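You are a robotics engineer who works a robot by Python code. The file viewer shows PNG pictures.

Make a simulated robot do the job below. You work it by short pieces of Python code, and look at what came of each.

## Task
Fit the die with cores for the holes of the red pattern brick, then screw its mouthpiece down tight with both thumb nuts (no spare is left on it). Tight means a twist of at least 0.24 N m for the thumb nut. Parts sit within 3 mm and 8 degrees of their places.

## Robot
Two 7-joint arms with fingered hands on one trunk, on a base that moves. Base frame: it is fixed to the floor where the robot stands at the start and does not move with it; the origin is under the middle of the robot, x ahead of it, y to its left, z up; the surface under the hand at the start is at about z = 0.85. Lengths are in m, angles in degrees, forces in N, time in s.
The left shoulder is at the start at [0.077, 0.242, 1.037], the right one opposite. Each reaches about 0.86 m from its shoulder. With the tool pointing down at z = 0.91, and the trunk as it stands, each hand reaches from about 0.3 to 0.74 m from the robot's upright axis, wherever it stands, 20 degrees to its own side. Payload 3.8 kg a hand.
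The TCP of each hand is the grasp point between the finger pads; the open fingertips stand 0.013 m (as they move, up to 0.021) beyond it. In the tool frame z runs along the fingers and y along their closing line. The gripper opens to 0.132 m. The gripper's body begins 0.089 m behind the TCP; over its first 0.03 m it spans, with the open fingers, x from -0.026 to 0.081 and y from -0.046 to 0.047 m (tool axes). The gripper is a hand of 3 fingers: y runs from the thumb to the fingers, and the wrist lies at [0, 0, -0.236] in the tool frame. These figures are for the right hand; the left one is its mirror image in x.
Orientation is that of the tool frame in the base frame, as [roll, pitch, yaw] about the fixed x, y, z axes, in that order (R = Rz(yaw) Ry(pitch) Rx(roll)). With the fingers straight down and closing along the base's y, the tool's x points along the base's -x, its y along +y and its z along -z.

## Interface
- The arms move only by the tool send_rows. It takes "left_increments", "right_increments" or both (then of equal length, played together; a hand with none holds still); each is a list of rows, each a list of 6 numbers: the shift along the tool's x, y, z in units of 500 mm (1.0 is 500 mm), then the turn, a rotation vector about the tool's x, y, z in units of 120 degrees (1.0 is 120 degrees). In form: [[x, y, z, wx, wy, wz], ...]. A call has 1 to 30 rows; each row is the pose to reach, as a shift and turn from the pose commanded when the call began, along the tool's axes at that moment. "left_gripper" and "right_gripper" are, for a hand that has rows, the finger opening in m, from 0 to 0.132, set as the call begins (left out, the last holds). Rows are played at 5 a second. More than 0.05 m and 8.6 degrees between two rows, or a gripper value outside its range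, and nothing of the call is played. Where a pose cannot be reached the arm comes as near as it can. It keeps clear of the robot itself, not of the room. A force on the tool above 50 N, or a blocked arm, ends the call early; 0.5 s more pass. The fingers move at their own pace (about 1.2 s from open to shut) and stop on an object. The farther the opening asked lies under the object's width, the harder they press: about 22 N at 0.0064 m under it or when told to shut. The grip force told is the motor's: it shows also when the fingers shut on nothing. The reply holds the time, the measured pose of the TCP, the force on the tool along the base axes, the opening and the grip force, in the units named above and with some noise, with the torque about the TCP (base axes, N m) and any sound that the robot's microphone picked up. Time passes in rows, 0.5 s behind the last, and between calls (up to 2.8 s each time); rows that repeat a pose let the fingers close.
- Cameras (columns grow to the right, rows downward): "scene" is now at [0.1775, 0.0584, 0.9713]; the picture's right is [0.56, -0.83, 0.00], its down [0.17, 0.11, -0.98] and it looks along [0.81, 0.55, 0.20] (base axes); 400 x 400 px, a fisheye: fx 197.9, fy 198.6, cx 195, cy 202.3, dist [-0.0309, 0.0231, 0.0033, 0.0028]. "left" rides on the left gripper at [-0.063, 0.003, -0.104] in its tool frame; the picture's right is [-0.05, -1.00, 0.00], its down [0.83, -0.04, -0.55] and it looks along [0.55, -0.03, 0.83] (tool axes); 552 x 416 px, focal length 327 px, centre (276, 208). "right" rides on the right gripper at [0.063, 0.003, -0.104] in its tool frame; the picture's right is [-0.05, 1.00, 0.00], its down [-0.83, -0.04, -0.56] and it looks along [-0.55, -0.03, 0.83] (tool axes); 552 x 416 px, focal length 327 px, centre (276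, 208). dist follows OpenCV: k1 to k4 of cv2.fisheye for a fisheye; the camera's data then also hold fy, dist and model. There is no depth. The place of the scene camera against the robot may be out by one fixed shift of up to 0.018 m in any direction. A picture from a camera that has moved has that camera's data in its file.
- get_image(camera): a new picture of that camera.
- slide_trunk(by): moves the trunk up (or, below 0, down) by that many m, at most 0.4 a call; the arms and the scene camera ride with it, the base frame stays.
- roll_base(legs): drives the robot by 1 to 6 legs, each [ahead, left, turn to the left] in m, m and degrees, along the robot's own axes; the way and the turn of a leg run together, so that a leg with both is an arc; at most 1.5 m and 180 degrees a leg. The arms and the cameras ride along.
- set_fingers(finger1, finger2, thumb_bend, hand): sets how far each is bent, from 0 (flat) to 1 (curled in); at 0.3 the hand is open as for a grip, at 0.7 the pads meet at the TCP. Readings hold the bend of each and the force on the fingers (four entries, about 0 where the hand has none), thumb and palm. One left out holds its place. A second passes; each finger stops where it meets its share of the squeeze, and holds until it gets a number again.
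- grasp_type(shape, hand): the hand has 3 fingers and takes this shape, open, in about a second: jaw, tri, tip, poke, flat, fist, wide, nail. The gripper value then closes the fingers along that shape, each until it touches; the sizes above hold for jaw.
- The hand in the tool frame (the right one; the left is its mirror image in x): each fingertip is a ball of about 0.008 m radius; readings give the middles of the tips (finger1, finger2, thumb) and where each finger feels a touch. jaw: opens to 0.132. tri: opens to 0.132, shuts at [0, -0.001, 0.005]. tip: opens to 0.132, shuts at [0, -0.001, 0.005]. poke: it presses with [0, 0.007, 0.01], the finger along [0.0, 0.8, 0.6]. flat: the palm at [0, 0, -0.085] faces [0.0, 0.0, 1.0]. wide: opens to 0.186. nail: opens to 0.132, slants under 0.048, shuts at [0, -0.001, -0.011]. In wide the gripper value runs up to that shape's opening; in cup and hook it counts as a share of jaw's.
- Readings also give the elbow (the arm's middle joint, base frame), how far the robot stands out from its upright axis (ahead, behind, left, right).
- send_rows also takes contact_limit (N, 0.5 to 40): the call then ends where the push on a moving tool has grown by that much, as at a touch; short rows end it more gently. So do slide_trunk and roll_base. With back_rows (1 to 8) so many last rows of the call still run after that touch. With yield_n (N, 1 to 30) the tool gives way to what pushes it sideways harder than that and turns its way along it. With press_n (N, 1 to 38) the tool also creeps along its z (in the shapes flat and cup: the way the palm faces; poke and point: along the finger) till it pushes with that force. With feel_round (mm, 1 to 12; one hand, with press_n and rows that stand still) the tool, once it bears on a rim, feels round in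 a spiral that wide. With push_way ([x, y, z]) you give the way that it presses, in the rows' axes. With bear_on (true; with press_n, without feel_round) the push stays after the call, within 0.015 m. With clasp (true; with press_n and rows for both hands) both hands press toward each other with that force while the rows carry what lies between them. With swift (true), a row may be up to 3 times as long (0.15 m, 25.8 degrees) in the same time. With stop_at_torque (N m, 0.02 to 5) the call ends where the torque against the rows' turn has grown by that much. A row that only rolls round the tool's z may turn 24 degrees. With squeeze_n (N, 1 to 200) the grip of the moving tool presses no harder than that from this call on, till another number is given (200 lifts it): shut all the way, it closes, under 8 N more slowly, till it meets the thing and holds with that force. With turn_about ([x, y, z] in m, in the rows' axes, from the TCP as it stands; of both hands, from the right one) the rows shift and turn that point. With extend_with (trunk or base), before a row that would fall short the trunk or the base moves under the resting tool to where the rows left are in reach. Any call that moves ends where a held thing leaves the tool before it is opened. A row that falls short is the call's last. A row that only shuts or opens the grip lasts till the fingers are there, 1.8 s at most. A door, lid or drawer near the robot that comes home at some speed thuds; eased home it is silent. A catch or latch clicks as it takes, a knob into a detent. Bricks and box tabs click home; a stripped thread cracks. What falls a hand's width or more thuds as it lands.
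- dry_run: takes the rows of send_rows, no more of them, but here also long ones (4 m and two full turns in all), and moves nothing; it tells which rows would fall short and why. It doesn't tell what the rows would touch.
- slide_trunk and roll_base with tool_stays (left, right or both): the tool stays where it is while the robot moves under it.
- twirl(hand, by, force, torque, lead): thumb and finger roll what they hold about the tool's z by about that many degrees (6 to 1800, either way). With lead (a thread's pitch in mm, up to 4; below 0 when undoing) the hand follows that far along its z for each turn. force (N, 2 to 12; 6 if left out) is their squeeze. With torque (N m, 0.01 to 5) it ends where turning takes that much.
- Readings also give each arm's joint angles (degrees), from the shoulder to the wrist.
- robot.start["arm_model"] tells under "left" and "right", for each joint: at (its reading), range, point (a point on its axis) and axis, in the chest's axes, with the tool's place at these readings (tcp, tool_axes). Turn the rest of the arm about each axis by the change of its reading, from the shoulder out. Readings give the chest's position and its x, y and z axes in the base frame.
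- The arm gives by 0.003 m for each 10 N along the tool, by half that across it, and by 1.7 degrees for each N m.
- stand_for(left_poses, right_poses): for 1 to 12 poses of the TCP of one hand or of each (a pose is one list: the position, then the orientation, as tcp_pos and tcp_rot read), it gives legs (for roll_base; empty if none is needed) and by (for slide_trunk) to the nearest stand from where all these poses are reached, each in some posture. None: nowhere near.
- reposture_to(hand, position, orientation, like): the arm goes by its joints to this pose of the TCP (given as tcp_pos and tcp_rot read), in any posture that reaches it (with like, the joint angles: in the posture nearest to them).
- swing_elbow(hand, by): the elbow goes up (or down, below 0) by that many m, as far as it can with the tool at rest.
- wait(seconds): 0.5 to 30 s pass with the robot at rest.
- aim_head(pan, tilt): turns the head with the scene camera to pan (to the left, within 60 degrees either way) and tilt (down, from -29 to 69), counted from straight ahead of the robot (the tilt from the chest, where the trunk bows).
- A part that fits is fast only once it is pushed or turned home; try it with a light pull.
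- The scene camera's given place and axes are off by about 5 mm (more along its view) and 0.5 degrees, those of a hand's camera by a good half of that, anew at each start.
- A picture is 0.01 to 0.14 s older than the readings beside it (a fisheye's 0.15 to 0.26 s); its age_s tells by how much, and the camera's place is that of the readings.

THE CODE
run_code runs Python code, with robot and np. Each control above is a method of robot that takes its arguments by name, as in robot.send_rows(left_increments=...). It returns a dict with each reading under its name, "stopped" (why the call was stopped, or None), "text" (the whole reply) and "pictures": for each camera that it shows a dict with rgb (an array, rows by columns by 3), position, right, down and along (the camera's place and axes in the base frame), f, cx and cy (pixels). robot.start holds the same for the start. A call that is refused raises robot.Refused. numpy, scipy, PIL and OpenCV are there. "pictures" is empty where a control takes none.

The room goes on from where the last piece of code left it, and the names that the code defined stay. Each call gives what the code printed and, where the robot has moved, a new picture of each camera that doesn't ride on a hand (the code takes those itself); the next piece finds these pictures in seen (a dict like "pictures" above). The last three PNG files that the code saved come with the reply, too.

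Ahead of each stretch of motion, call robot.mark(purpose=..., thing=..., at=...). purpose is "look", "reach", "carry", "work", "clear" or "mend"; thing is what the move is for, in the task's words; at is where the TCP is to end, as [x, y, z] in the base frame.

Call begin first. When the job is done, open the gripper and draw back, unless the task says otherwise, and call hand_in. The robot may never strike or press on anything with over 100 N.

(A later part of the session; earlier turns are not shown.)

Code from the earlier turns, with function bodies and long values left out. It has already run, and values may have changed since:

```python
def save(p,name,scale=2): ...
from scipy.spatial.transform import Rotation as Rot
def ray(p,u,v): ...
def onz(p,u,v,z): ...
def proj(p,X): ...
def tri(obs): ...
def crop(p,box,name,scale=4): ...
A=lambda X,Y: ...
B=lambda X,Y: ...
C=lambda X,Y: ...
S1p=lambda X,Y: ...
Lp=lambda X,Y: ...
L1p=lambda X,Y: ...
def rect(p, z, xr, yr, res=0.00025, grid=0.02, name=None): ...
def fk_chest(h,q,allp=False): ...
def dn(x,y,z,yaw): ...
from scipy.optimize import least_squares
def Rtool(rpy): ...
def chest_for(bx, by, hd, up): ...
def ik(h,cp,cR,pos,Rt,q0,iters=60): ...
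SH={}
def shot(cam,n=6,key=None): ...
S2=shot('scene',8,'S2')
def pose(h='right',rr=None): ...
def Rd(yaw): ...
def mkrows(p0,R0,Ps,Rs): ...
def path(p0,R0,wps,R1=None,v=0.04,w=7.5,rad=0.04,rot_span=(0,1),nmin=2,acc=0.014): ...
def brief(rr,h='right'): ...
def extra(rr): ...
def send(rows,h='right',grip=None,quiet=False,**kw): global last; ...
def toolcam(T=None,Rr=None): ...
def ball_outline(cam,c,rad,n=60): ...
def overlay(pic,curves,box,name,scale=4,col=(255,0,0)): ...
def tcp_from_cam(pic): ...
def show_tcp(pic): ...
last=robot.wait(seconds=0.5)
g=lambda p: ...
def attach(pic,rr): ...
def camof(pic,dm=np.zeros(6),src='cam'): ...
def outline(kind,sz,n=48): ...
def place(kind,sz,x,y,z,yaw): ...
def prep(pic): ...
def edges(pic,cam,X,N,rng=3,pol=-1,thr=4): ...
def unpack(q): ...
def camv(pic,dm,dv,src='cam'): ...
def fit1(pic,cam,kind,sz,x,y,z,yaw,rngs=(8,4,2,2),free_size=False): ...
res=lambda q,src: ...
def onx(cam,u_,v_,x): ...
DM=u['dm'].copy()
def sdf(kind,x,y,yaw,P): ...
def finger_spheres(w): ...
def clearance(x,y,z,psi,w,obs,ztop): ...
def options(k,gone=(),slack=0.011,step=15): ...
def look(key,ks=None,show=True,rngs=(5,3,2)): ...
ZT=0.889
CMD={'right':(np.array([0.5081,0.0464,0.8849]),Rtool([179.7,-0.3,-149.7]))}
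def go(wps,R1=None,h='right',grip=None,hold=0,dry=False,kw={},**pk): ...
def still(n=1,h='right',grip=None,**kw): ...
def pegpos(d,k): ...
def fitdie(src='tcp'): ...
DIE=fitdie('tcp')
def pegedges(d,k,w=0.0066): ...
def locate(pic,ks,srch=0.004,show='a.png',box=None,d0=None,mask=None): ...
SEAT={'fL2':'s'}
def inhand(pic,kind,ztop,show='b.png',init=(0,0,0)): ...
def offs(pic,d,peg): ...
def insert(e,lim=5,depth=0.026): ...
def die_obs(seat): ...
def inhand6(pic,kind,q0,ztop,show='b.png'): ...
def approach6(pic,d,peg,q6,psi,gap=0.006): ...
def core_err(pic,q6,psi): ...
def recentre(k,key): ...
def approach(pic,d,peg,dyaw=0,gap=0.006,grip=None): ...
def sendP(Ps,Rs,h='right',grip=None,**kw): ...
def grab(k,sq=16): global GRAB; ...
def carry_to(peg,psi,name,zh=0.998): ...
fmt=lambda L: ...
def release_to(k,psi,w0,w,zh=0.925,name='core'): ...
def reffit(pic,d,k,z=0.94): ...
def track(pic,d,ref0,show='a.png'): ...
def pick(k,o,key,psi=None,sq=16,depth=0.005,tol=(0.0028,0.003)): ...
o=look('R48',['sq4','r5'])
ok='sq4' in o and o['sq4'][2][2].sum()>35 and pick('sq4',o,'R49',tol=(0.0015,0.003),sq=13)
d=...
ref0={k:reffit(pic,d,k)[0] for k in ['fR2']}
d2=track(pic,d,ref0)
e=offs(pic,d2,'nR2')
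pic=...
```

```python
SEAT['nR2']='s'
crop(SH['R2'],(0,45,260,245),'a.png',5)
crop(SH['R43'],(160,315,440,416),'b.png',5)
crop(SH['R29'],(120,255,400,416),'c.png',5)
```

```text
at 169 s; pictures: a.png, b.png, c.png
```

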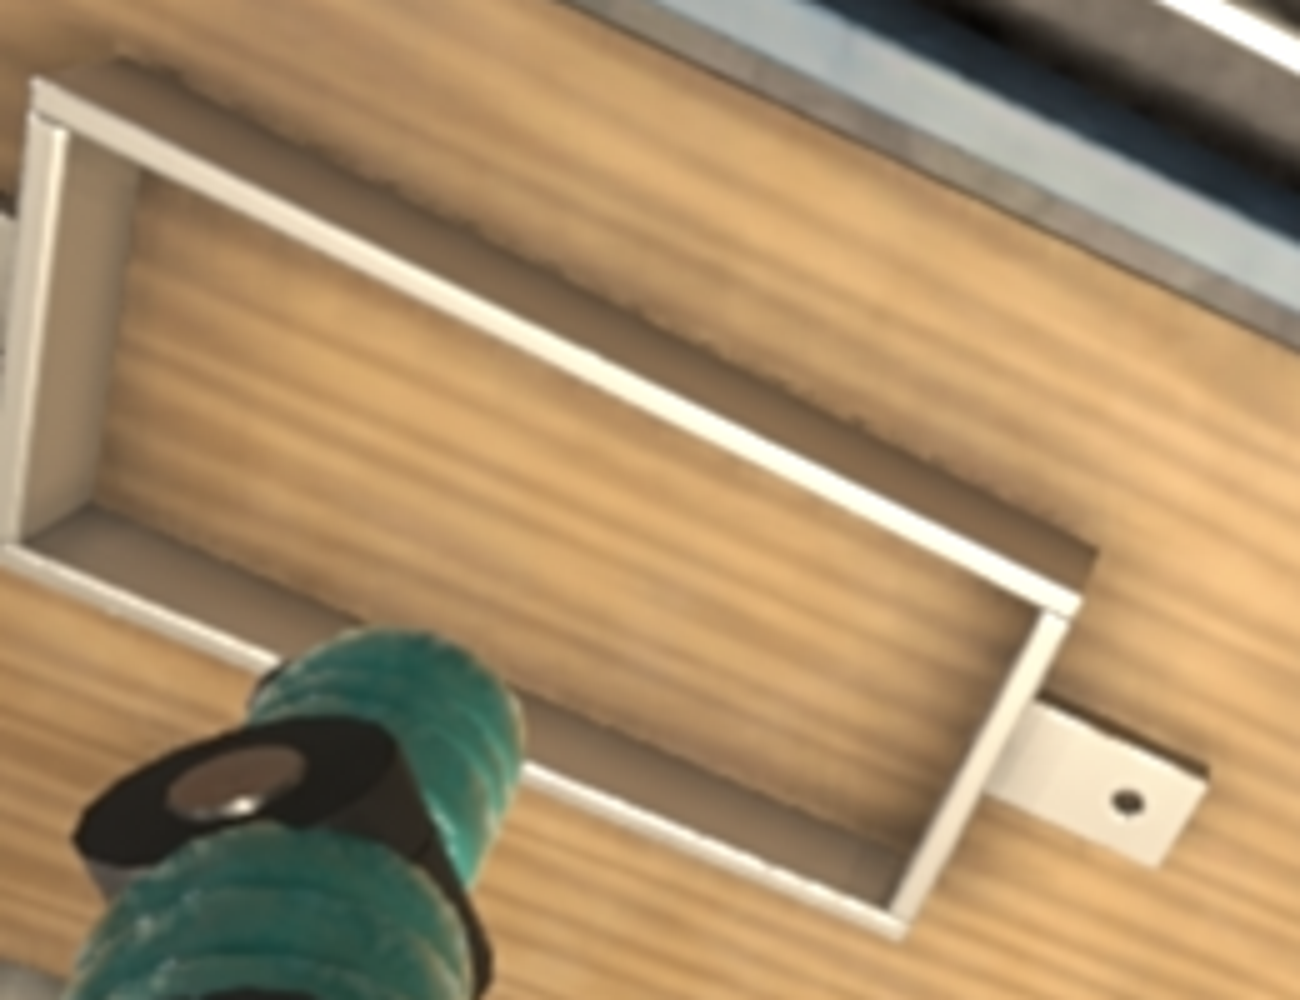

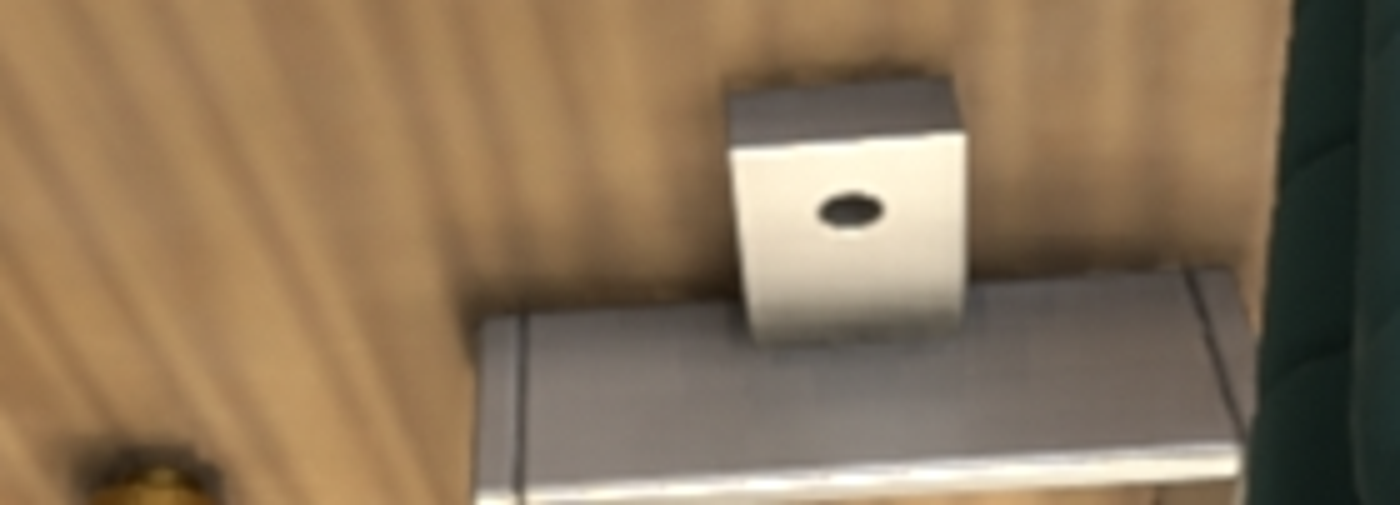

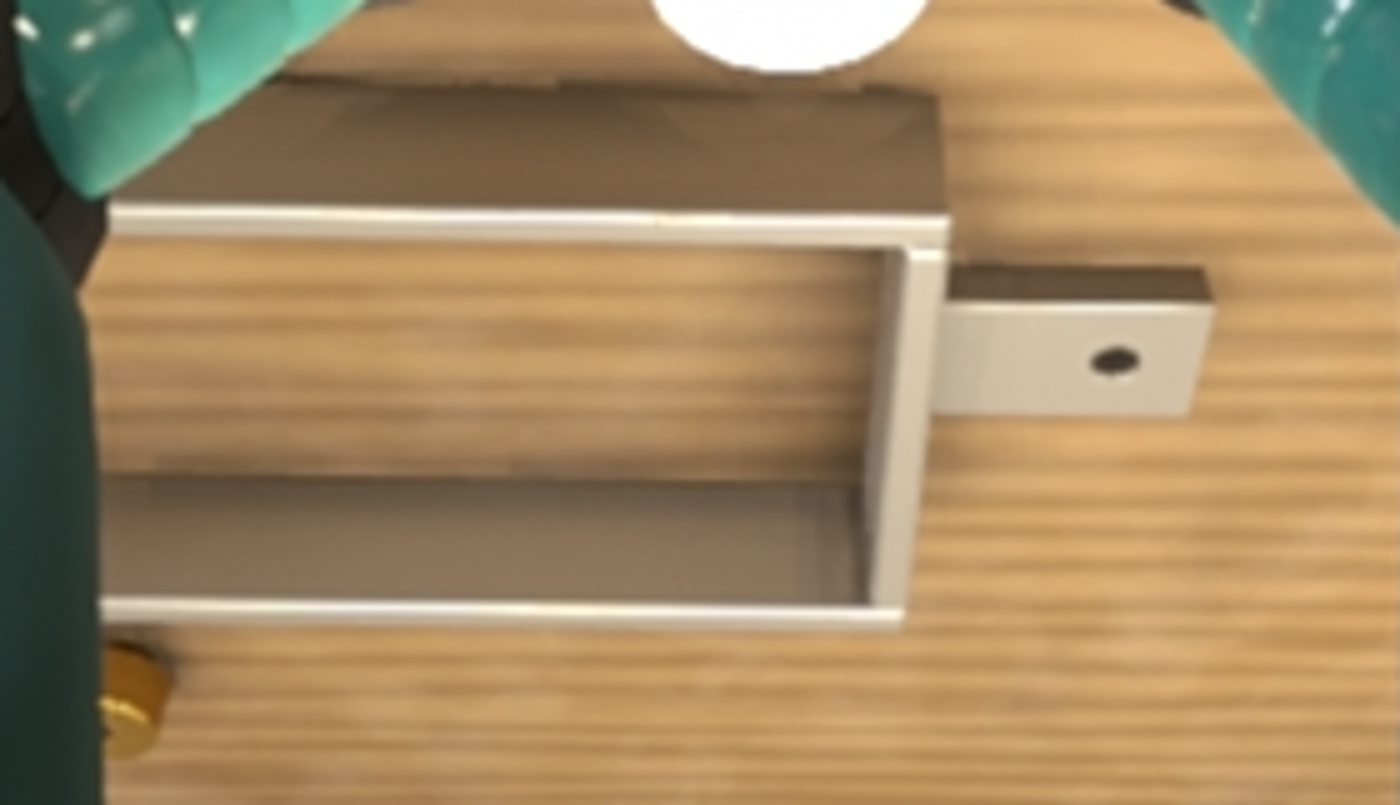

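```python
# mouthpiece model: a across (far +), b along (left +)
def mp_pt(m,name):
    cx,cy,yaw,hw,hl,H,hb,ht,tb,tw,z0=m
    sa={'n':-1,'f':1,'c':0}[name[1]]; sb=1 if name[2]=='L' else -1
    l=dict(T=(sa*hw,sb*hl,z0+H),B=(sa*hw,sb*hl,z0),h=(0,sb*hb,z0+ht),t=(sa*tw,sb*tb,z0+ht),u=(sa*tw,sb*tb,z0))[name[0]]
    c,s=np.cos(np.radians(yaw)),np.sin(np.radians(yaw)); return np.array([cx+c*l[0]-s*l[1],cy+s*l[0]+c*l[1],l[2]])
MO=[]
for n,(X,Y) in dict(TnR=(35,78),TnL=(1081,598),TfL=(901,940),BnL=(1099,549),BnR=(118,58),hcL=(1128,802),tnL=(1207,787),tfL=(1157,868),unL=(1210,769)).items(): MO.append(('R2',n,X/5,45+Y/5))
for n,(X,Y) in dict(hcR=(851,210),tfR=(731,149),tnR=(966,131),ufR=(728,95),unR=(950,77),BfR=(482,318),BnR=(1230,268),TfR=(475,492)).items(): MO.append(('R43',n,160+X/5,315+Y/5))
for n,(X,Y) in dict(TnL=(950,215),TfL=(903,630),BnL=(938,96),hcL=(1114,361),tnL=(1214,304),tfL=(1188,416),unL=(1203,268)).items(): MO.append(('R29',n,120+X/5,255+Y/5))
MO+=[('R37','hcR',1039/2,306/2),('R12','hcR',553/2,812/2),('R52','hcL',0,0)][:2]+[('R47','hcL',21/2,651/2)]
vs=sorted(set(o[0] for o in MO))
def f(q):
    dv=q[11:].reshape(-1,6); cams={v:camv(SH[v],DM,dv[i],'tcp') for i,v in enumerate(vs)}
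    return np.r_[np.concatenate([(proj(cams[v],mp_pt(q[:11],k))[0]-[a,b])/0.5 for v,k,a,b in MO]),(dv[:,:3]/0.0012).ravel(),(dv[:,3:]/0.003).ravel()]
o_=least_squares(f,np.r_[0.54,0.42,20,0.068,0.14,0.035,0.185,0.012,0.2,0.02,0.85,np.zeros(6*len(vs))],x_scale='jac',loss='soft_l1')
MP=o_.x[:11]; print(MP,o_.cost); print(np.sqrt(np.diag(np.linalg.inv(o_.jac.T@o_.jac)))[:11])
cm=lambda k:camof(SH[k],DM,'tcp')
print('nut A',tri([(cm('R3'),689/2,789/2),(cm('R48'),741/2,768/2),(S2,282,168.3)][:2]), onz(cm('R48'),741/2,768/2,0.865),onz(cm('R3'),689/2,789/2,0.865))
print('nut B',onz(cm('R29'),120+100/5,255+730/5,0.865))
print('die rim', tri([(cm('R52'),820/2,57/2),(cm('R51'),780/2,55/2),(cm('R50'),120+728/3,62/3)]))
print('die rim far right', tri([(cm('R47'),263/2,92/2),(cm('R45'),120+183/3,62/3),(cm('R2'),50+217/4,128/4),(cm('R51'),32/2,63/2)]))
print('stud L top',tri([(cm('R42'),661/2,751/2),(cm('R36'),703/2,741/2),(cm('R8'),225+754/8,105+1183/8),(cm('R2'),140+1543/6,626/6)]))
print('stud L base',tri([(cm('R42'),655/2,685/2),(cm('R36'),692/2,676/2),(cm('R2'),140+1505/6,595/6)]))
```

```text
[ 0.5464  0.4284 19.2932  0.0735  0.1396  0.0325  0.1851  0.0105  0.2054  0.0196  0.8507] 7.960215913440795
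[0.0009 0.0013 0.1491 0.0004 0.0004 0.0004 0.0006 0.0004 0.0006 0.0003 0.0011]
nut A (array([0.8109, 0.2936, 0.8706]), [array([0.2, 0.6]), array([-0.2, -0.7])]) [0.8144 0.3053 0.865 ] [0.8161 0.3023 0.865 ]
nut B [0.7317 0.4062 0.865 ]
die rim (array([0.2528, 0.273 , 0.9125]), [array([-0.8,  0.7]), array([ 0.9, -0. ]), array([-0.2, -0.4])])
die rim far right (array([0.397 , 0.3365, 0.906 ]), [array([2.1, 0.3]), array([ 1.8, -1.1]), array([-0.3,  1.5]), array([-0.3,  0.5])])
stud L top (array([0.1923, 0.6079, 0.9281]), [array([-0. ,  0.5]), array([-0.4, -1. ]), array([ 1.9, -0.2]), array([-0.3,  1. ])])
stud L base (array([0.1919, 0.6066, 0.9063]), [array([-0.9,  0.8]), array([ 0.5, -1. ]), array([ 0.4, -0.1])])
at 169 s; pictures: none, as the robot has not moved
```

```python
p0,R0=CMD['right']
robot.mark(purpose="clear",thing="seated core",at=[float(p0[0]),float(p0[1]),0.985])
still(1,grip=0.032,quiet=True)
robot.mark(purpose="reach",thing="mouthpiece",at=[float(MP[0]),float(MP[1]),0.874])
go([[p0[0],p0[1],1.01],[MP[0],MP[1],1.01],[MP[0],MP[1],0.95]],Rd(MP[2]+270),rad=0.045,rot_span=(0.1,0.85))
last=robot.grasp_type(shape='wide',hand='right'); print(brief(last),last['right_fingertips'],last['right_bend'])
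pic=attach(shot('right',3,'R53'),last); cam=camof(pic,DM,'tcp')
def mp_lines(m,wall=0.0075):
    out=[]
    for w_ in (0,wall):
        mm=m.copy(); mm[3]-=w_; mm[4]-=w_; C=[mp_pt(mm,n) for n in ['TnR','TnL','TfL','TfR','TnR']]
        for a,b in zip(C[:-1],C[1:]): out.append(a+(b-a)*np.linspace(0,1,50)[:,None])
    t=np.linspace(0,6.28,20)
    for n in ['hcL','hcR']: out.append(mp_pt(m,n)+0.005*np.c_[np.cos(t),np.sin(t),0*t])
    return out
def vis(cam,X): return X[(X-cam['position'])@cam['along']>0.02]
overlay(pic,[proj(cam,vis(cam,X)) for X in mp_lines(MP) if len(vis(cam,X))],(0,0,552,416),'a.png',2)
S_=shot('scene',4,'S53'); crop(S_,(10,150,320,330),'b.png',5); print('err',pose()[0]-CMD['right'][0])
```

```text
tcp_pos [0.5478, 0.4286, 0.9488] | tcp_rot [179.9, 0.3, -70.8] | wrist_force [0.1, 0.6, -0.3] | ft_torque [0.04, 0.03, 0.0] | width 0.0319 | grasp_force 0.0 | finger forces [0.0, 0.1, 0.0, 0.0, 0.1, 0.0] | joint angles [82.8, 53.4, -64.3, 68.8, 87.1, -91.5, -114.6] | t=173.7 stopped=None
right joints allow a turn about the tool's z of: [290.0, -50.0]
tcp_pos [0.5477, 0.4285, 0.949] | tcp_rot [179.9, 0.3, -70.8] | wrist_force [0.1, -0.6, -0.5] | ft_torque [0.05, -0.01, -0.01] | width 0.1502 | grasp_force 0.0 | finger forces [0.1, 0.0, 0.1, 0.1, 0.0, 0.1] | joint angles [82.8, 53.4, -64.3, 68.9, 87.1, -91.5, -114.5] | t=174.6 stopped=None [[0.0116, 0.0968, -0.009], [-0.0115, 0.0999, -0.011], [-0.0009, -0.0968, -0.0104]] [0.07, 0.04, 0.32]
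err [ 0.0013  0.0001 -0.001 ]
at 175 s; pictures: scene, a.png, b.png
```

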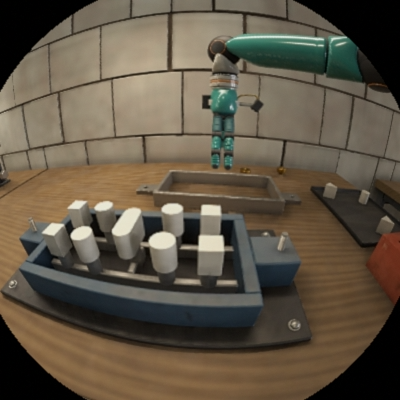

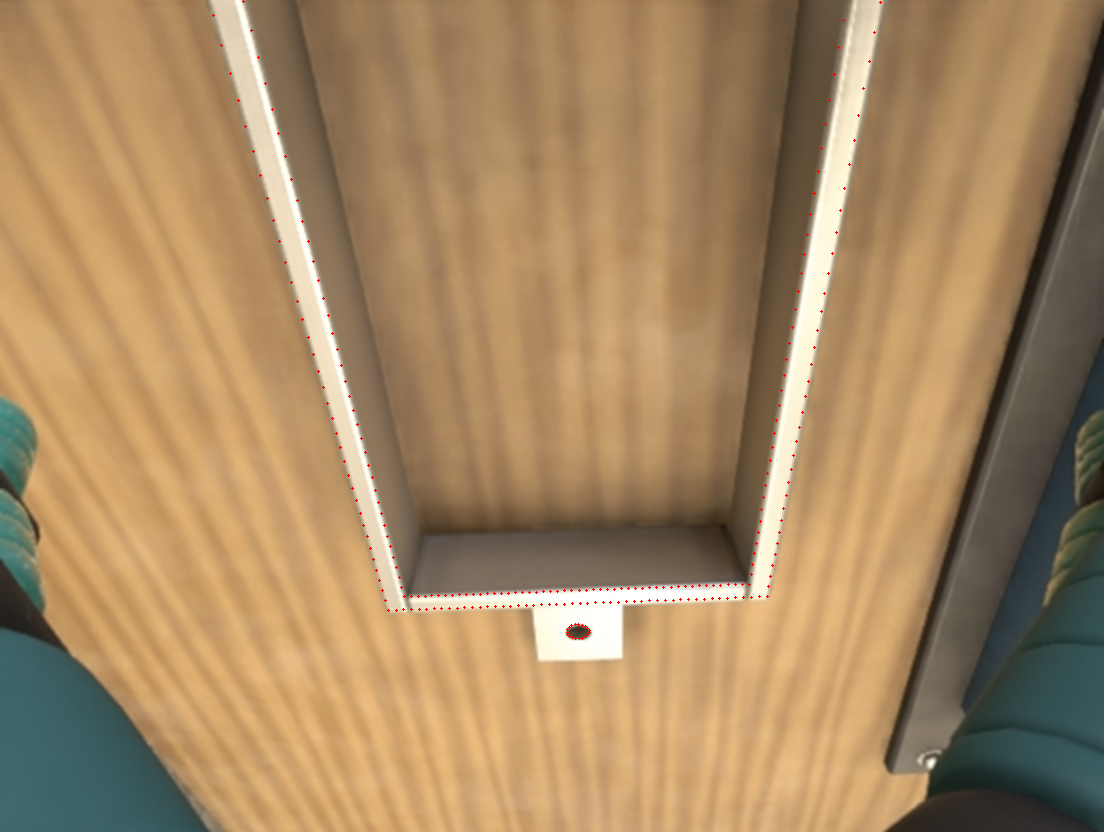

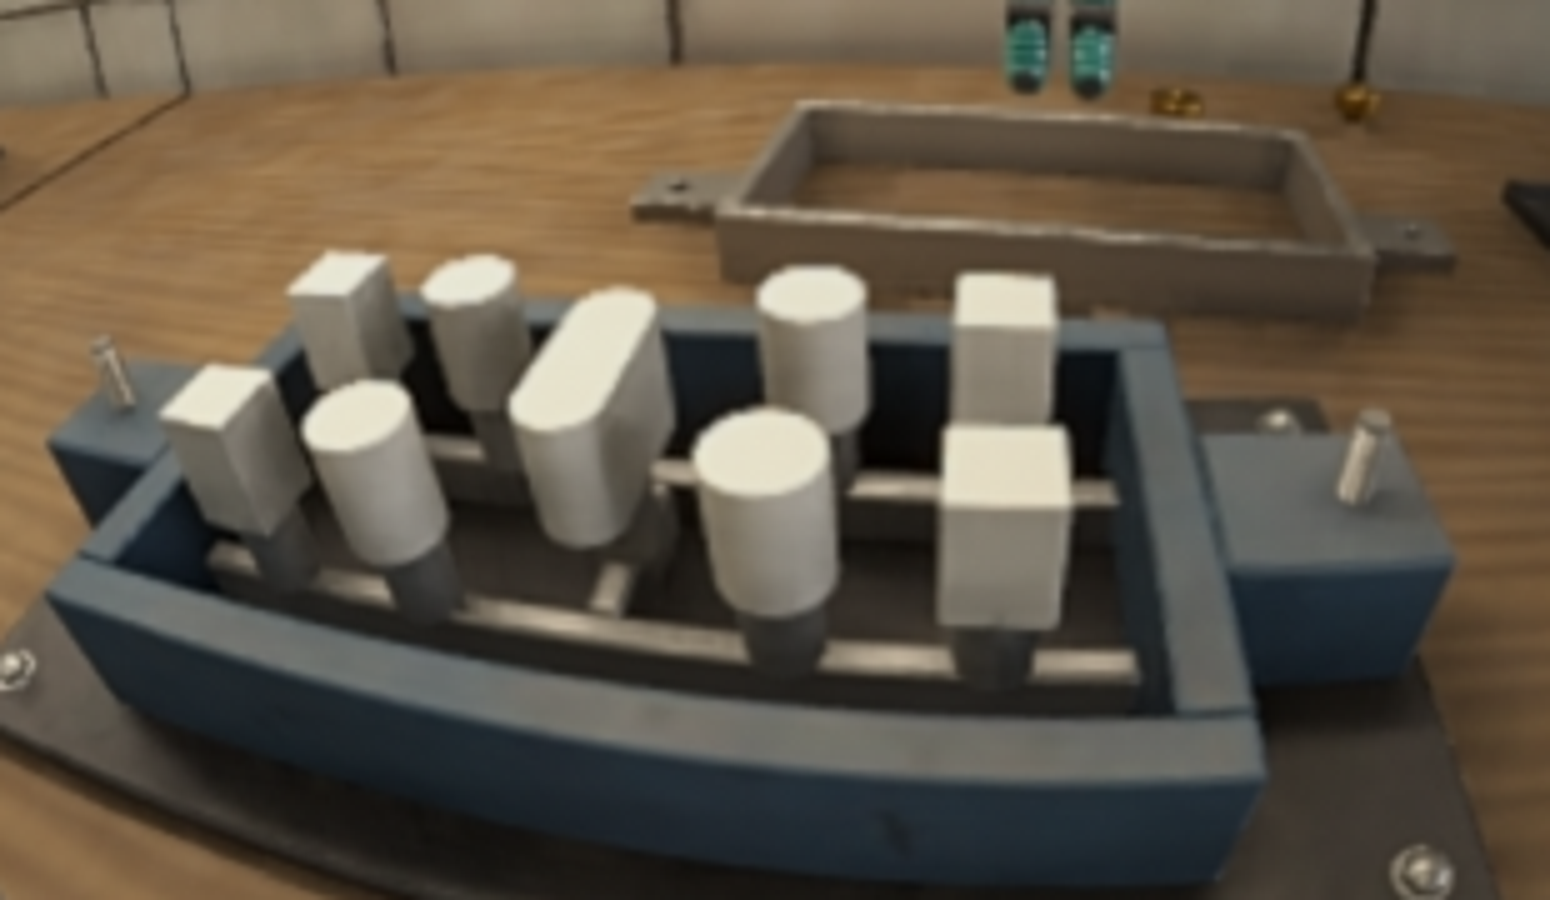

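```python
p,Rm=pose(); p0,R0=CMD['right']
t=np.array([MP[0],MP[1],0.870])-0.6*(p-p0)
Rc=R0@Rot.from_rotvec(0.6*Rot.from_matrix(Rm.T@Rd(MP[2]+270)).as_rotvec()).as_matrix()
go([t+[0,0,0.03]],Rc,v=0.025,grip=0.176,acc=0.02)
go([t],Rc,v=0.015,kw=dict(contact_limit=6))
print(last['right_fingertips'],last['right_bend'])
pic=attach(shot('right',3,'R54'),last); cam=camof(pic,DM,'tcp')
overlay(pic,[proj(cam,vis(cam,X)) for X in mp_lines(MP) if len(vis(cam,X))],(0,0,552,416),'a.png',2)
S_=shot('scene',4,'S54'); crop(S_,(130,110,320,230),'b.png',6); print('err',pose()[0]-CMD['right'][0])
```

```text
tcp_pos [0.5457, 0.4283, 0.8982] | tcp_rot [180.0, -0.1, -70.8] | wrist_force [0.5, 0.3, -1.3] | ft_torque [-0.02, -0.01, -0.02] | width 0.1765 | grasp_force 0.1 | finger forces [0.1, 0.0, 0.0, 0.0, 0.1, 0.0] | joint angles [78.6, 51.3, -65.2, 68.0, 84.3, -87.2, -114.7] | t=175.8 stopped=None
right joints allow a turn about the tool's z of: [290.0, -50.0]
tcp_pos [0.5483, 0.4281, 0.8688] | tcp_rot [180.0, -0.1, -70.8] | wrist_force [0.6, 0.1, 0.6] | ft_torque [0.02, 0.0, -0.02] | width 0.1766 | grasp_force 0.1 | finger forces [0.0, 0.0, 0.1, 0.1, 0.1, 0.1] | joint angles [77.1, 50.0, -67.4, 66.2, 84.1, -83.7, -115.4] | t=177.4 stopped=None
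right joints allow a turn about the tool's z of: [290.0, -50.0]
[[0.0119, 0.0963, -0.0092], [-0.0122, 0.0961, -0.0091], [-0.0001, -0.0971, -0.0107]] [0.08, 0.09, 0.0]
err [ 0.0026 -0.0002 -0.0018]
at 177 s; pictures: scene, a.png, b.png
```

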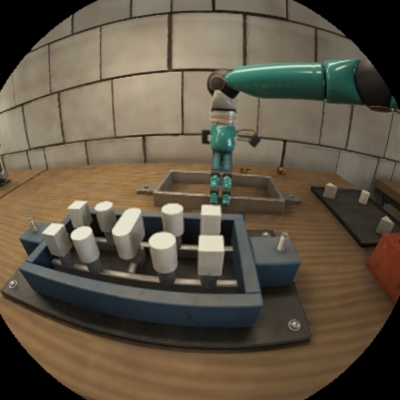

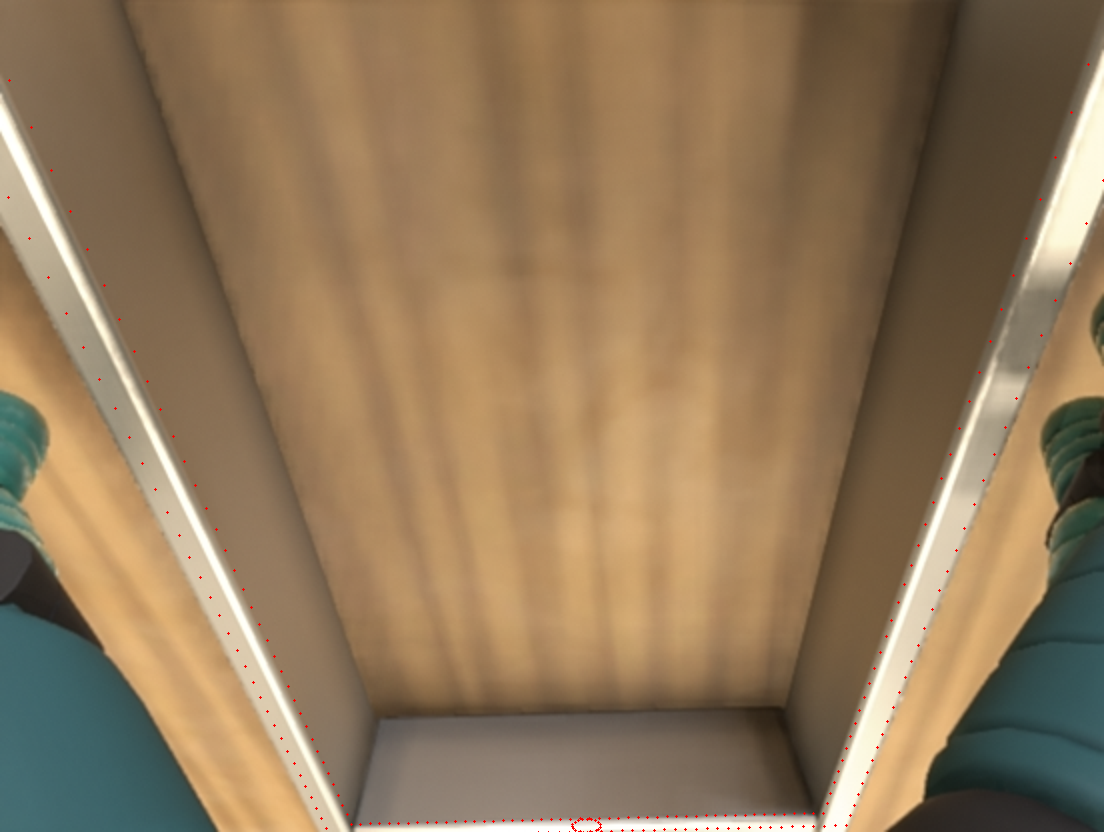

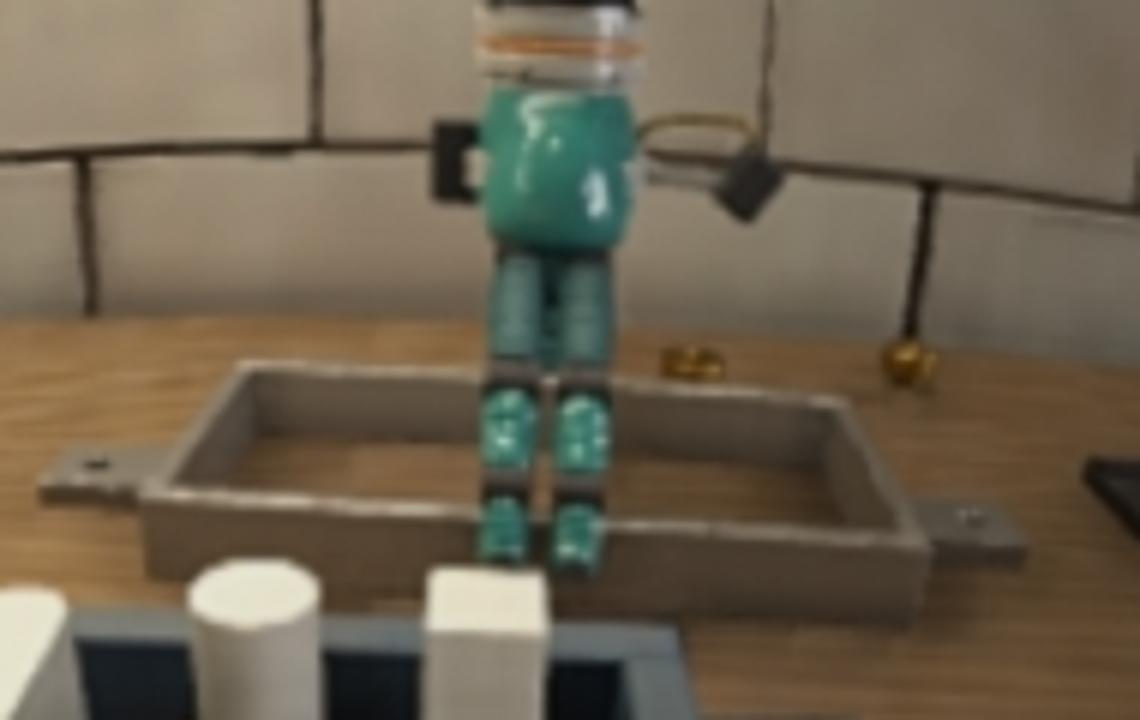

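```python
still(1,grip=0.136,squeeze_n=28); print(last['right_fingertips'],last.get('right_touch'),last['right_bend'])
pic=attach(shot('right',3,'R55'),last); save(pic,'a.png'); GRAB=dict(k='mp',p=pose()[0],R=pose()[1])
```

```text
tcp_pos [0.5464, 0.4279, 0.8699] | tcp_rot [179.8, -0.2, -70.7] | wrist_force [-2.6, -0.9, 0.3] | ft_torque [0.0, 0.07, 0.01] | width 0.1578 | grasp_force 22.4 | finger forces [10.1, 11.9, 0.0, 0.0, 19.3, 0.0] | joint angles [77.1, 50.0, -67.4, 66.2, 84.2, -83.8, -115.4] | t=178.6 stopped=None
right joints allow a turn about the tool's z of: [290.0, -50.0]
[[0.012, 0.0828, -0.0007], [-0.012, 0.0826, -0.0011], [0.0004, -0.0788, 0.0]] [[0.0122, 0.0745, -0.0152], [-0.0122, 0.0751, -0.0146], [0.0004, -0.0731, -0.0144]] [0.22, 0.22, 0.14]
at 179 s; pictures: scene, a.png
```

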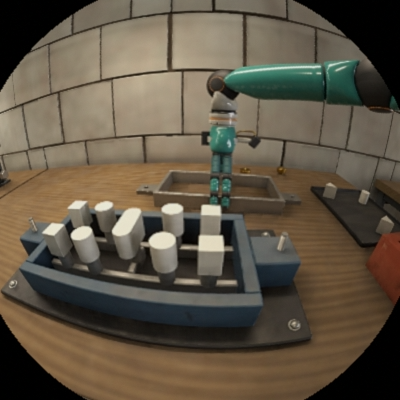

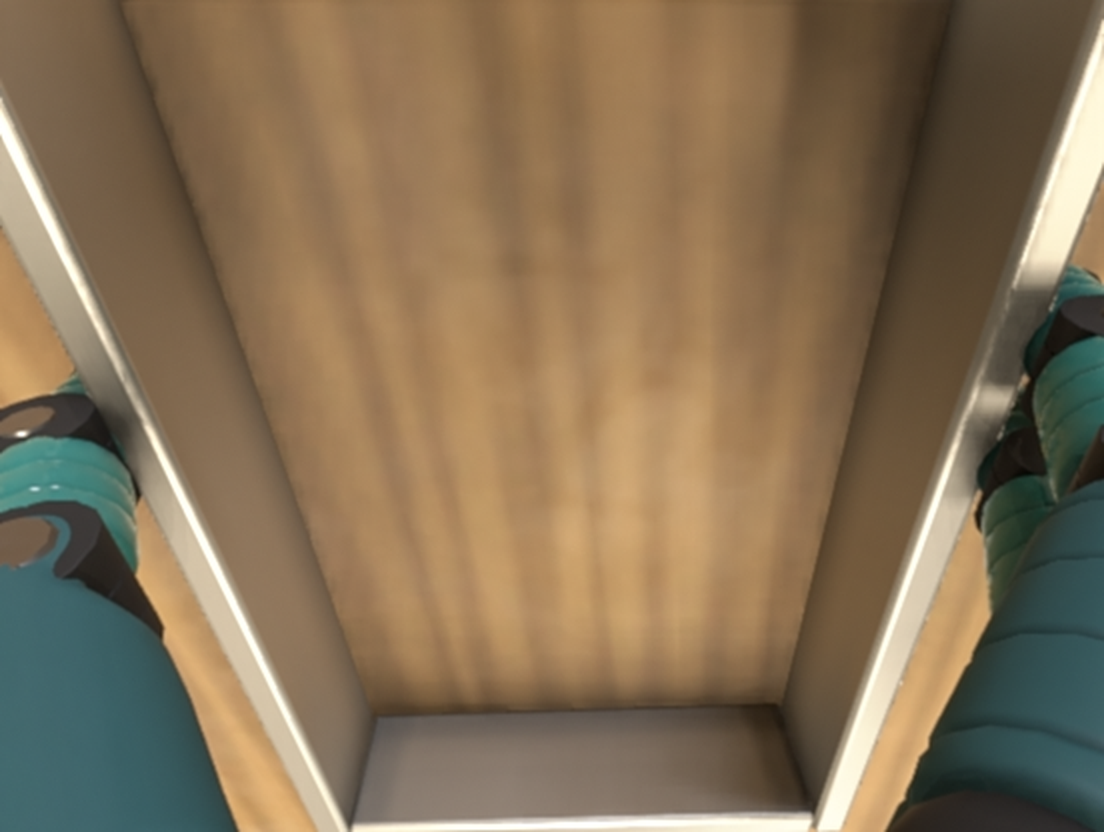

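```python
robot.mark(purpose="carry",thing="mouthpiece",at=[float(DIE[0]),float(DIE[1]),0.928])
p0,R0=CMD['right']
go([p0+[0,0,0.045]],v=0.014,acc=0.005)
print(last['right_fingertips'],last.get('right_touch'),last['right_bend'])
pic=attach(shot('right',3,'R56'),last); save(pic,'a.png')
S_=shot('scene',4,'S56'); crop(S_,(130,110,320,230),'b.png',6)
```

```text
tcp_pos [0.5465, 0.4279, 0.9042] | tcp_rot [-180.0, -0.2, -70.8] | wrist_force [-1.0, -0.2, 0.4] | ft_torque [0.01, 0.01, 0.04] | width 0.1325 | grasp_force 0.2 | finger forces [0.1, 0.1, 0.0, 0.1, 0.0, 0.0] | joint angles [79.4, 51.6, -65.8, 68.0, 85.1, -87.3, -114.6] | t=180.0 stopped=stopped in row 5 (right hand): the held thing left the tool; the commanded pose is now the measured one
right joints allow a turn about the tool's z of: [290.0, -50.0] stopped in row 5 (right hand): the held thing left the tool; the commanded pose is now the measured one
[[0.0118, 0.076, 0.0045], [-0.0121, 0.0757, 0.0039], [-0.0002, -0.0767, 0.0029]] None [0.28, 0.28, 0.3]
at 180 s; pictures: scene, a.png, b.png
```

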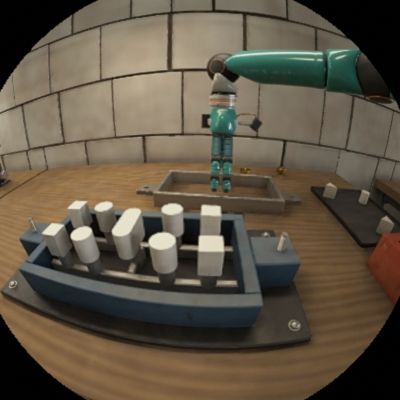

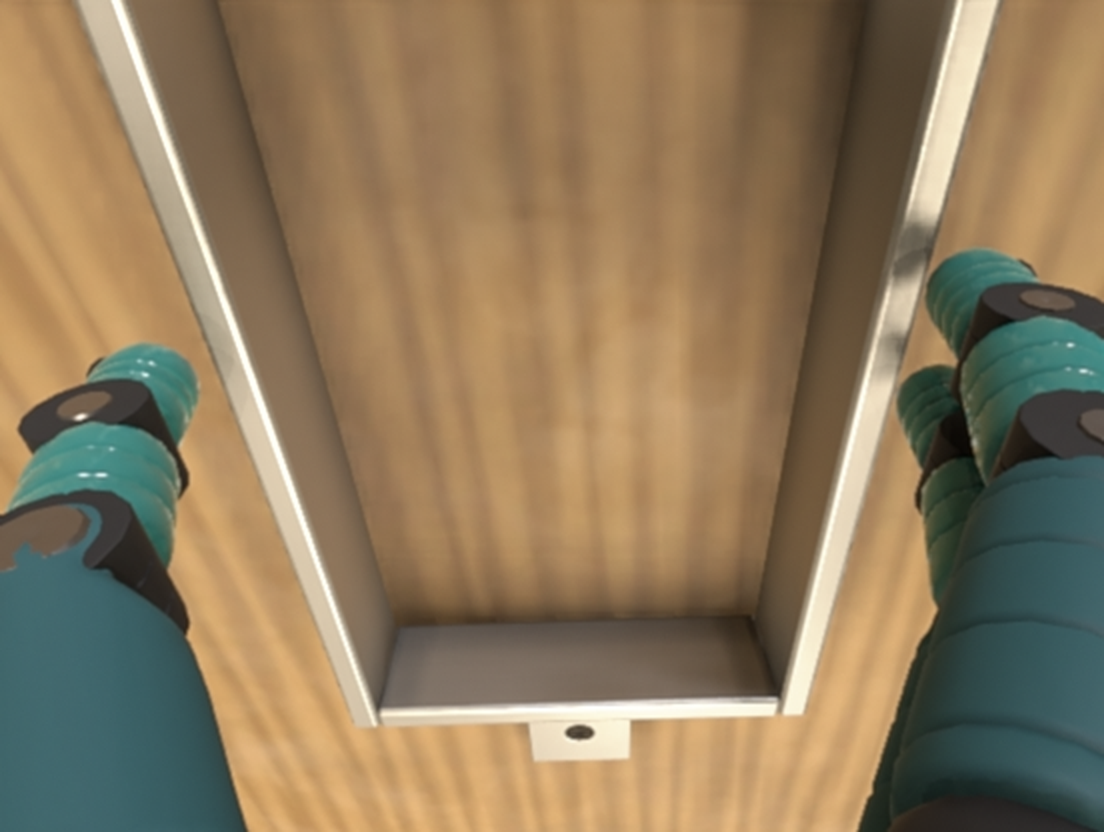

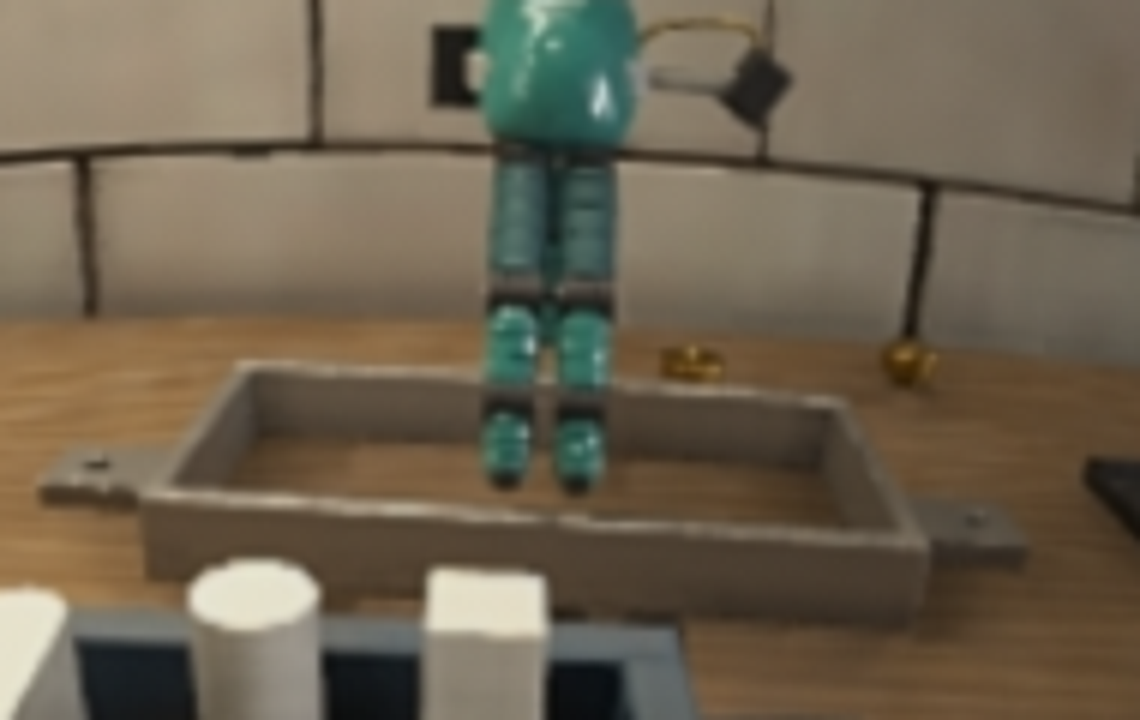

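```python
robot.mark(purpose="mend",thing="mouthpiece (grip anew)",at=[float(MP[0]),float(MP[1]),0.873])
CMD['right']=pose()
still(1,grip=0.172,quiet=True)
go([[MP[0],MP[1],0.873]],Rd(MP[2]+270),v=0.015,kw=dict(contact_limit=6))
still(2,grip=0.0,squeeze_n=200); print(last['right_fingertips'],last.get('right_touch'),last['right_bend'])
GRAB=dict(k='mp',p=pose()[0],R=pose()[1])
p0,R0=CMD['right']
Ps=[p0+[0,0,z] for z in (0.002,0.004,0.006,0.006,0.006)]
sendP(Ps,[R0]*5); print(last['right_fingertips'],last.get('right_touch'),last['right_bend']); print(last['text'][-900:])
pic=attach(shot('right',3,'R57'),last); save(pic,'a.png')
S_=shot('scene',4,'S57'); crop(S_,(130,110,320,230),'b.png',6)
```

```text
tcp_pos [0.5466, 0.4282, 0.8733] | tcp_rot [-180.0, -0.2, -70.8] | wrist_force [-0.6, 0.0, 0.2] | ft_torque [0.0, 0.01, -0.01] | width 0.1704 | grasp_force 0.0 | finger forces [0.0, 0.1, 0.0, 0.1, 0.1, 0.1] | joint angles [76.9, 50.1, -66.3, 66.9, 83.5, -84.6, -114.9] | t=182.6 stopped=None
right joints allow a turn about the tool's z of: [290.0, -50.0]
tcp_pos [0.5465, 0.4284, 0.874] | tcp_rot [-180.0, -0.2, -70.8] | wrist_force [1.1, -0.4, 1.4] | ft_torque [0.02, -0.03, -0.04] | width 0.1514 | grasp_force 21.7 | finger forces [12.9, 10.1, 0.0, 0.0, 23.0, 0.0] | joint angles [76.9, 50.1, -66.3, 66.9, 83.5, -84.6, -114.9] | t=184.2 stopped=None
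right joints allow a turn about the tool's z of: [290.0, -50.0]
[[0.0123, 0.0814, 0.0006], [-0.0121, 0.0823, 0.0], [0.0004, -0.081, 0.0007]] [[0.0108, 0.0748, -0.011], [-0.0124, 0.074, -0.0114], [-0.0002, -0.0739, -0.0111]] [0.23, 0.23, 0.21]
tcp_pos [0.546, 0.4295, 0.8748] | tcp_rot [-179.9, -0.3, -70.8] | wrist_force [-2.8, -0.9, -9.4] | ft_torque [0.07, -0.1, -0.04] | width 0.1498 | grasp_force 22.3 | finger forces [14.1, 11.9, 0.0, 0.0, 23.4, 0.0] | joint angles [77.0, 50.3, -66.3, 67.3, 83.4, -84.8, -114.7] | t=185.3 stopped=None
right joints allow a turn about the tool's z of: [290.0, -50.0]
[[0.0123, 0.0814, 0.0006], [-0.0121, 0.0823, 0.0], [0.0004, -0.081, 0.0007]] [[0.0116, 0.0737, -0.0094], [-0.012, 0.0752, -0.0105], [0.0, -0.0742, -0.0101]] [0.23, 0.23, 0.22]
st_force: [-2.8, -0.9, -9.4]
right_mean force: [-2.47, 0.0, -8.47]
right_ft_torque: [0.07, -0.1, -0.04]
right_width: 0.1498
right_grasp_force: 22.3
right_shape: wide
right_bend: [0.23, 0.23, 0.22]
right_finger forces: [14.1, 11.9, 0.0, 0.0, 23.4, 0.0]
right_fingertips: [[0.0123, 0.0814, 0.0006], [-0.0121, 0.0823, 0.0], [0.0004, -0.081, 0.0007]]
right_touch: [[0.0116, 0.0737, -0.0094], [-0.012, 0.0752, -0.0105], [0.0, -0.0742, -0.0101]]
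right_joint angles: [77.0, 50.3, -66.3, 67.3, 83.4, -84.8, -114.7]
right_elbow: [0.4842, 0.1354, 1.1408]
right joints allow a turn about the tool's z of: [290.0, -50.0]
trunk travel left (down, up): [-0.477, 0.005]
robot x, y, heading: [-0.0184, 0.1442, 52.6]
stands out: [0.654, 0.28, 0.483, 0.467]
chest position: [-0.0227, 0.1294, 1.1789]
chest axes: [[0.6033, 0.7838, -0.1474], [-0.7924, 0.61, 0.0001], [0.09, 0.1168, 0.9891]]
head pan, tilt: [-24.9, 28.0]
at 185 s; pictures: scene, a.png, b.png
```

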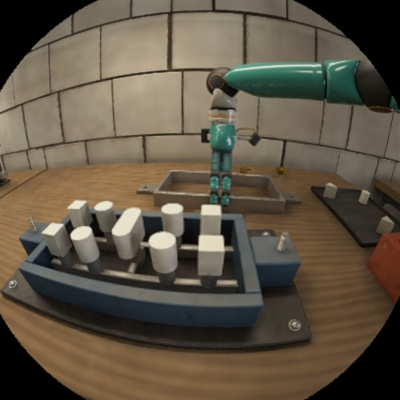

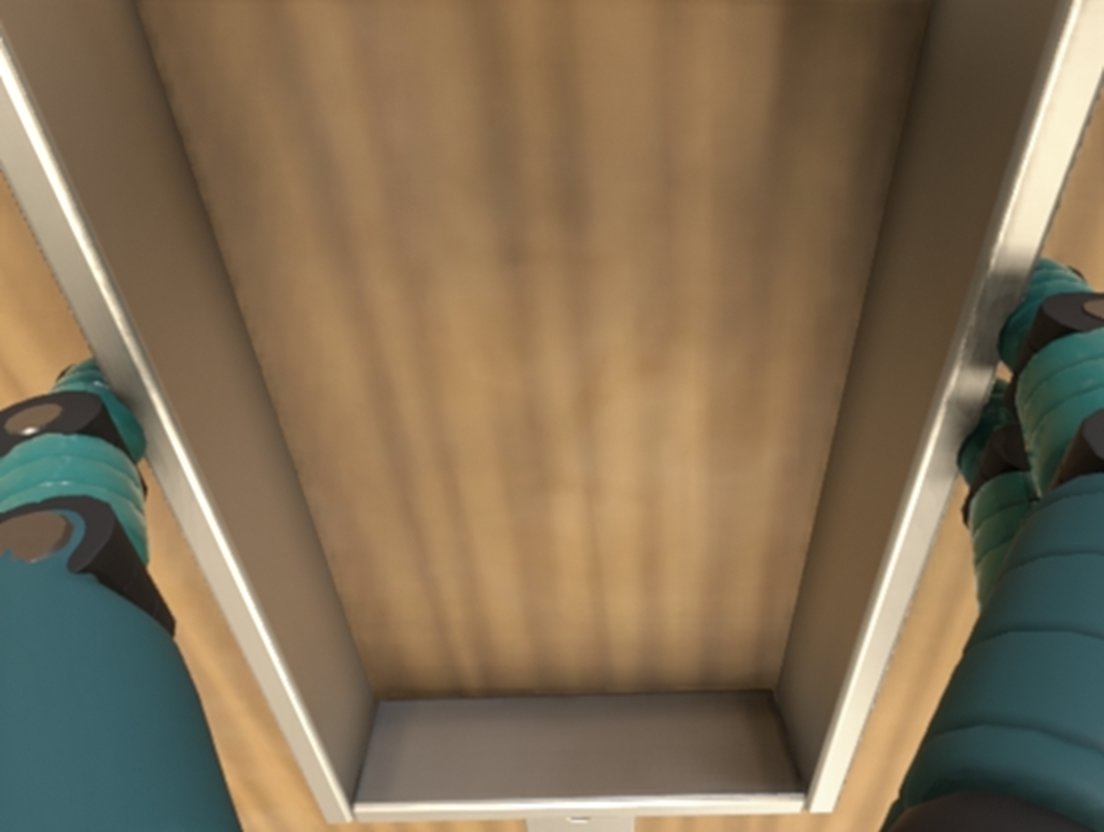

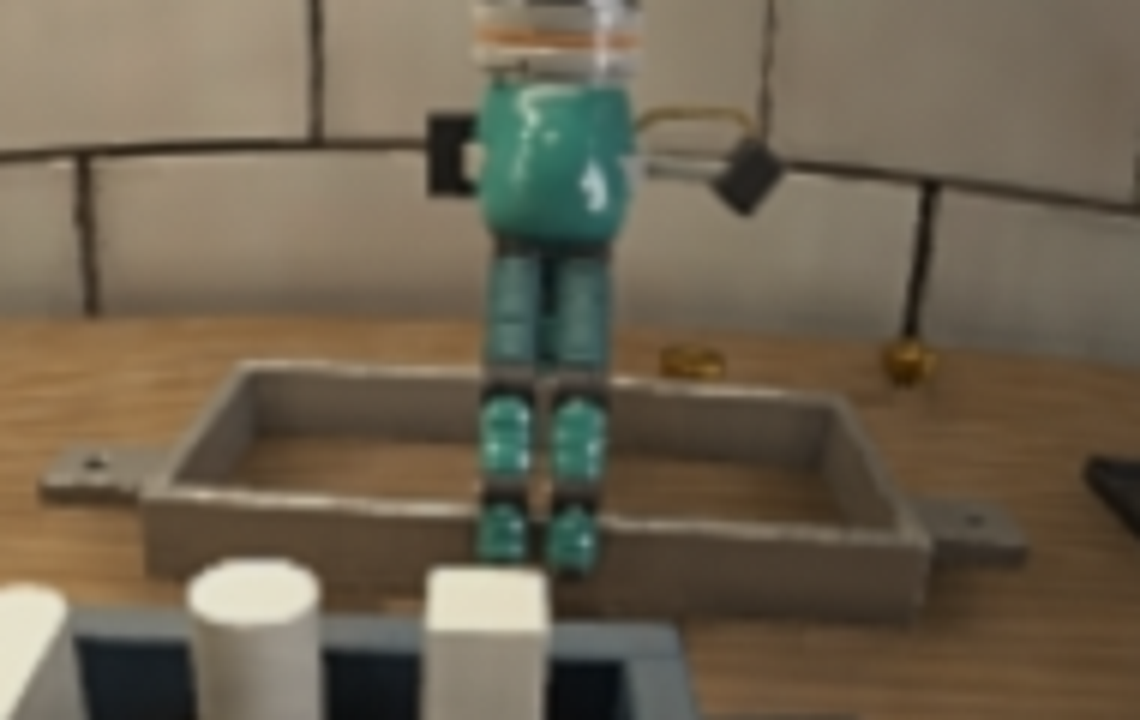

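```python
for i in range(3):
    p0,R0=CMD['right']
    sendP([p0+[0,0,z] for z in (0.002,0.004,0.004,0.004)],[R0]*4,quiet=True)
    tz=np.mean([t[2] for t in last['right_touch'] if t is not None and not isinstance(t,str)]) if last.get('right_touch') else None
    print(CMD['right'][0][2],last['right_tcp_pos'],last.get('right_mean force'),last['right_wrist_force'],last['right_ft_torque'],last['right_finger forces'],'touch z',tz,last['stopped'])
    if last['stopped'] or tz is None or tz>-0.006: break
pic=attach(shot('right',3,'R58'),last); save(pic,'a.png')
S_=shot('scene',4,'S58'); crop(S_,(130,110,320,230),'b.png',6)
```

```text
0.883 [0.5457, 0.429, 0.8801] [-1.89, -1.52, -10.43] [-2.7, -2.1, -10.1] [-0.02, -0.02, 0.03] [12.0, 10.7, 0.1, 0.1, 20.1, 0.0] touch z -0.004566666666666667 None
at 186 s; pictures: scene, a.png, b.png
```

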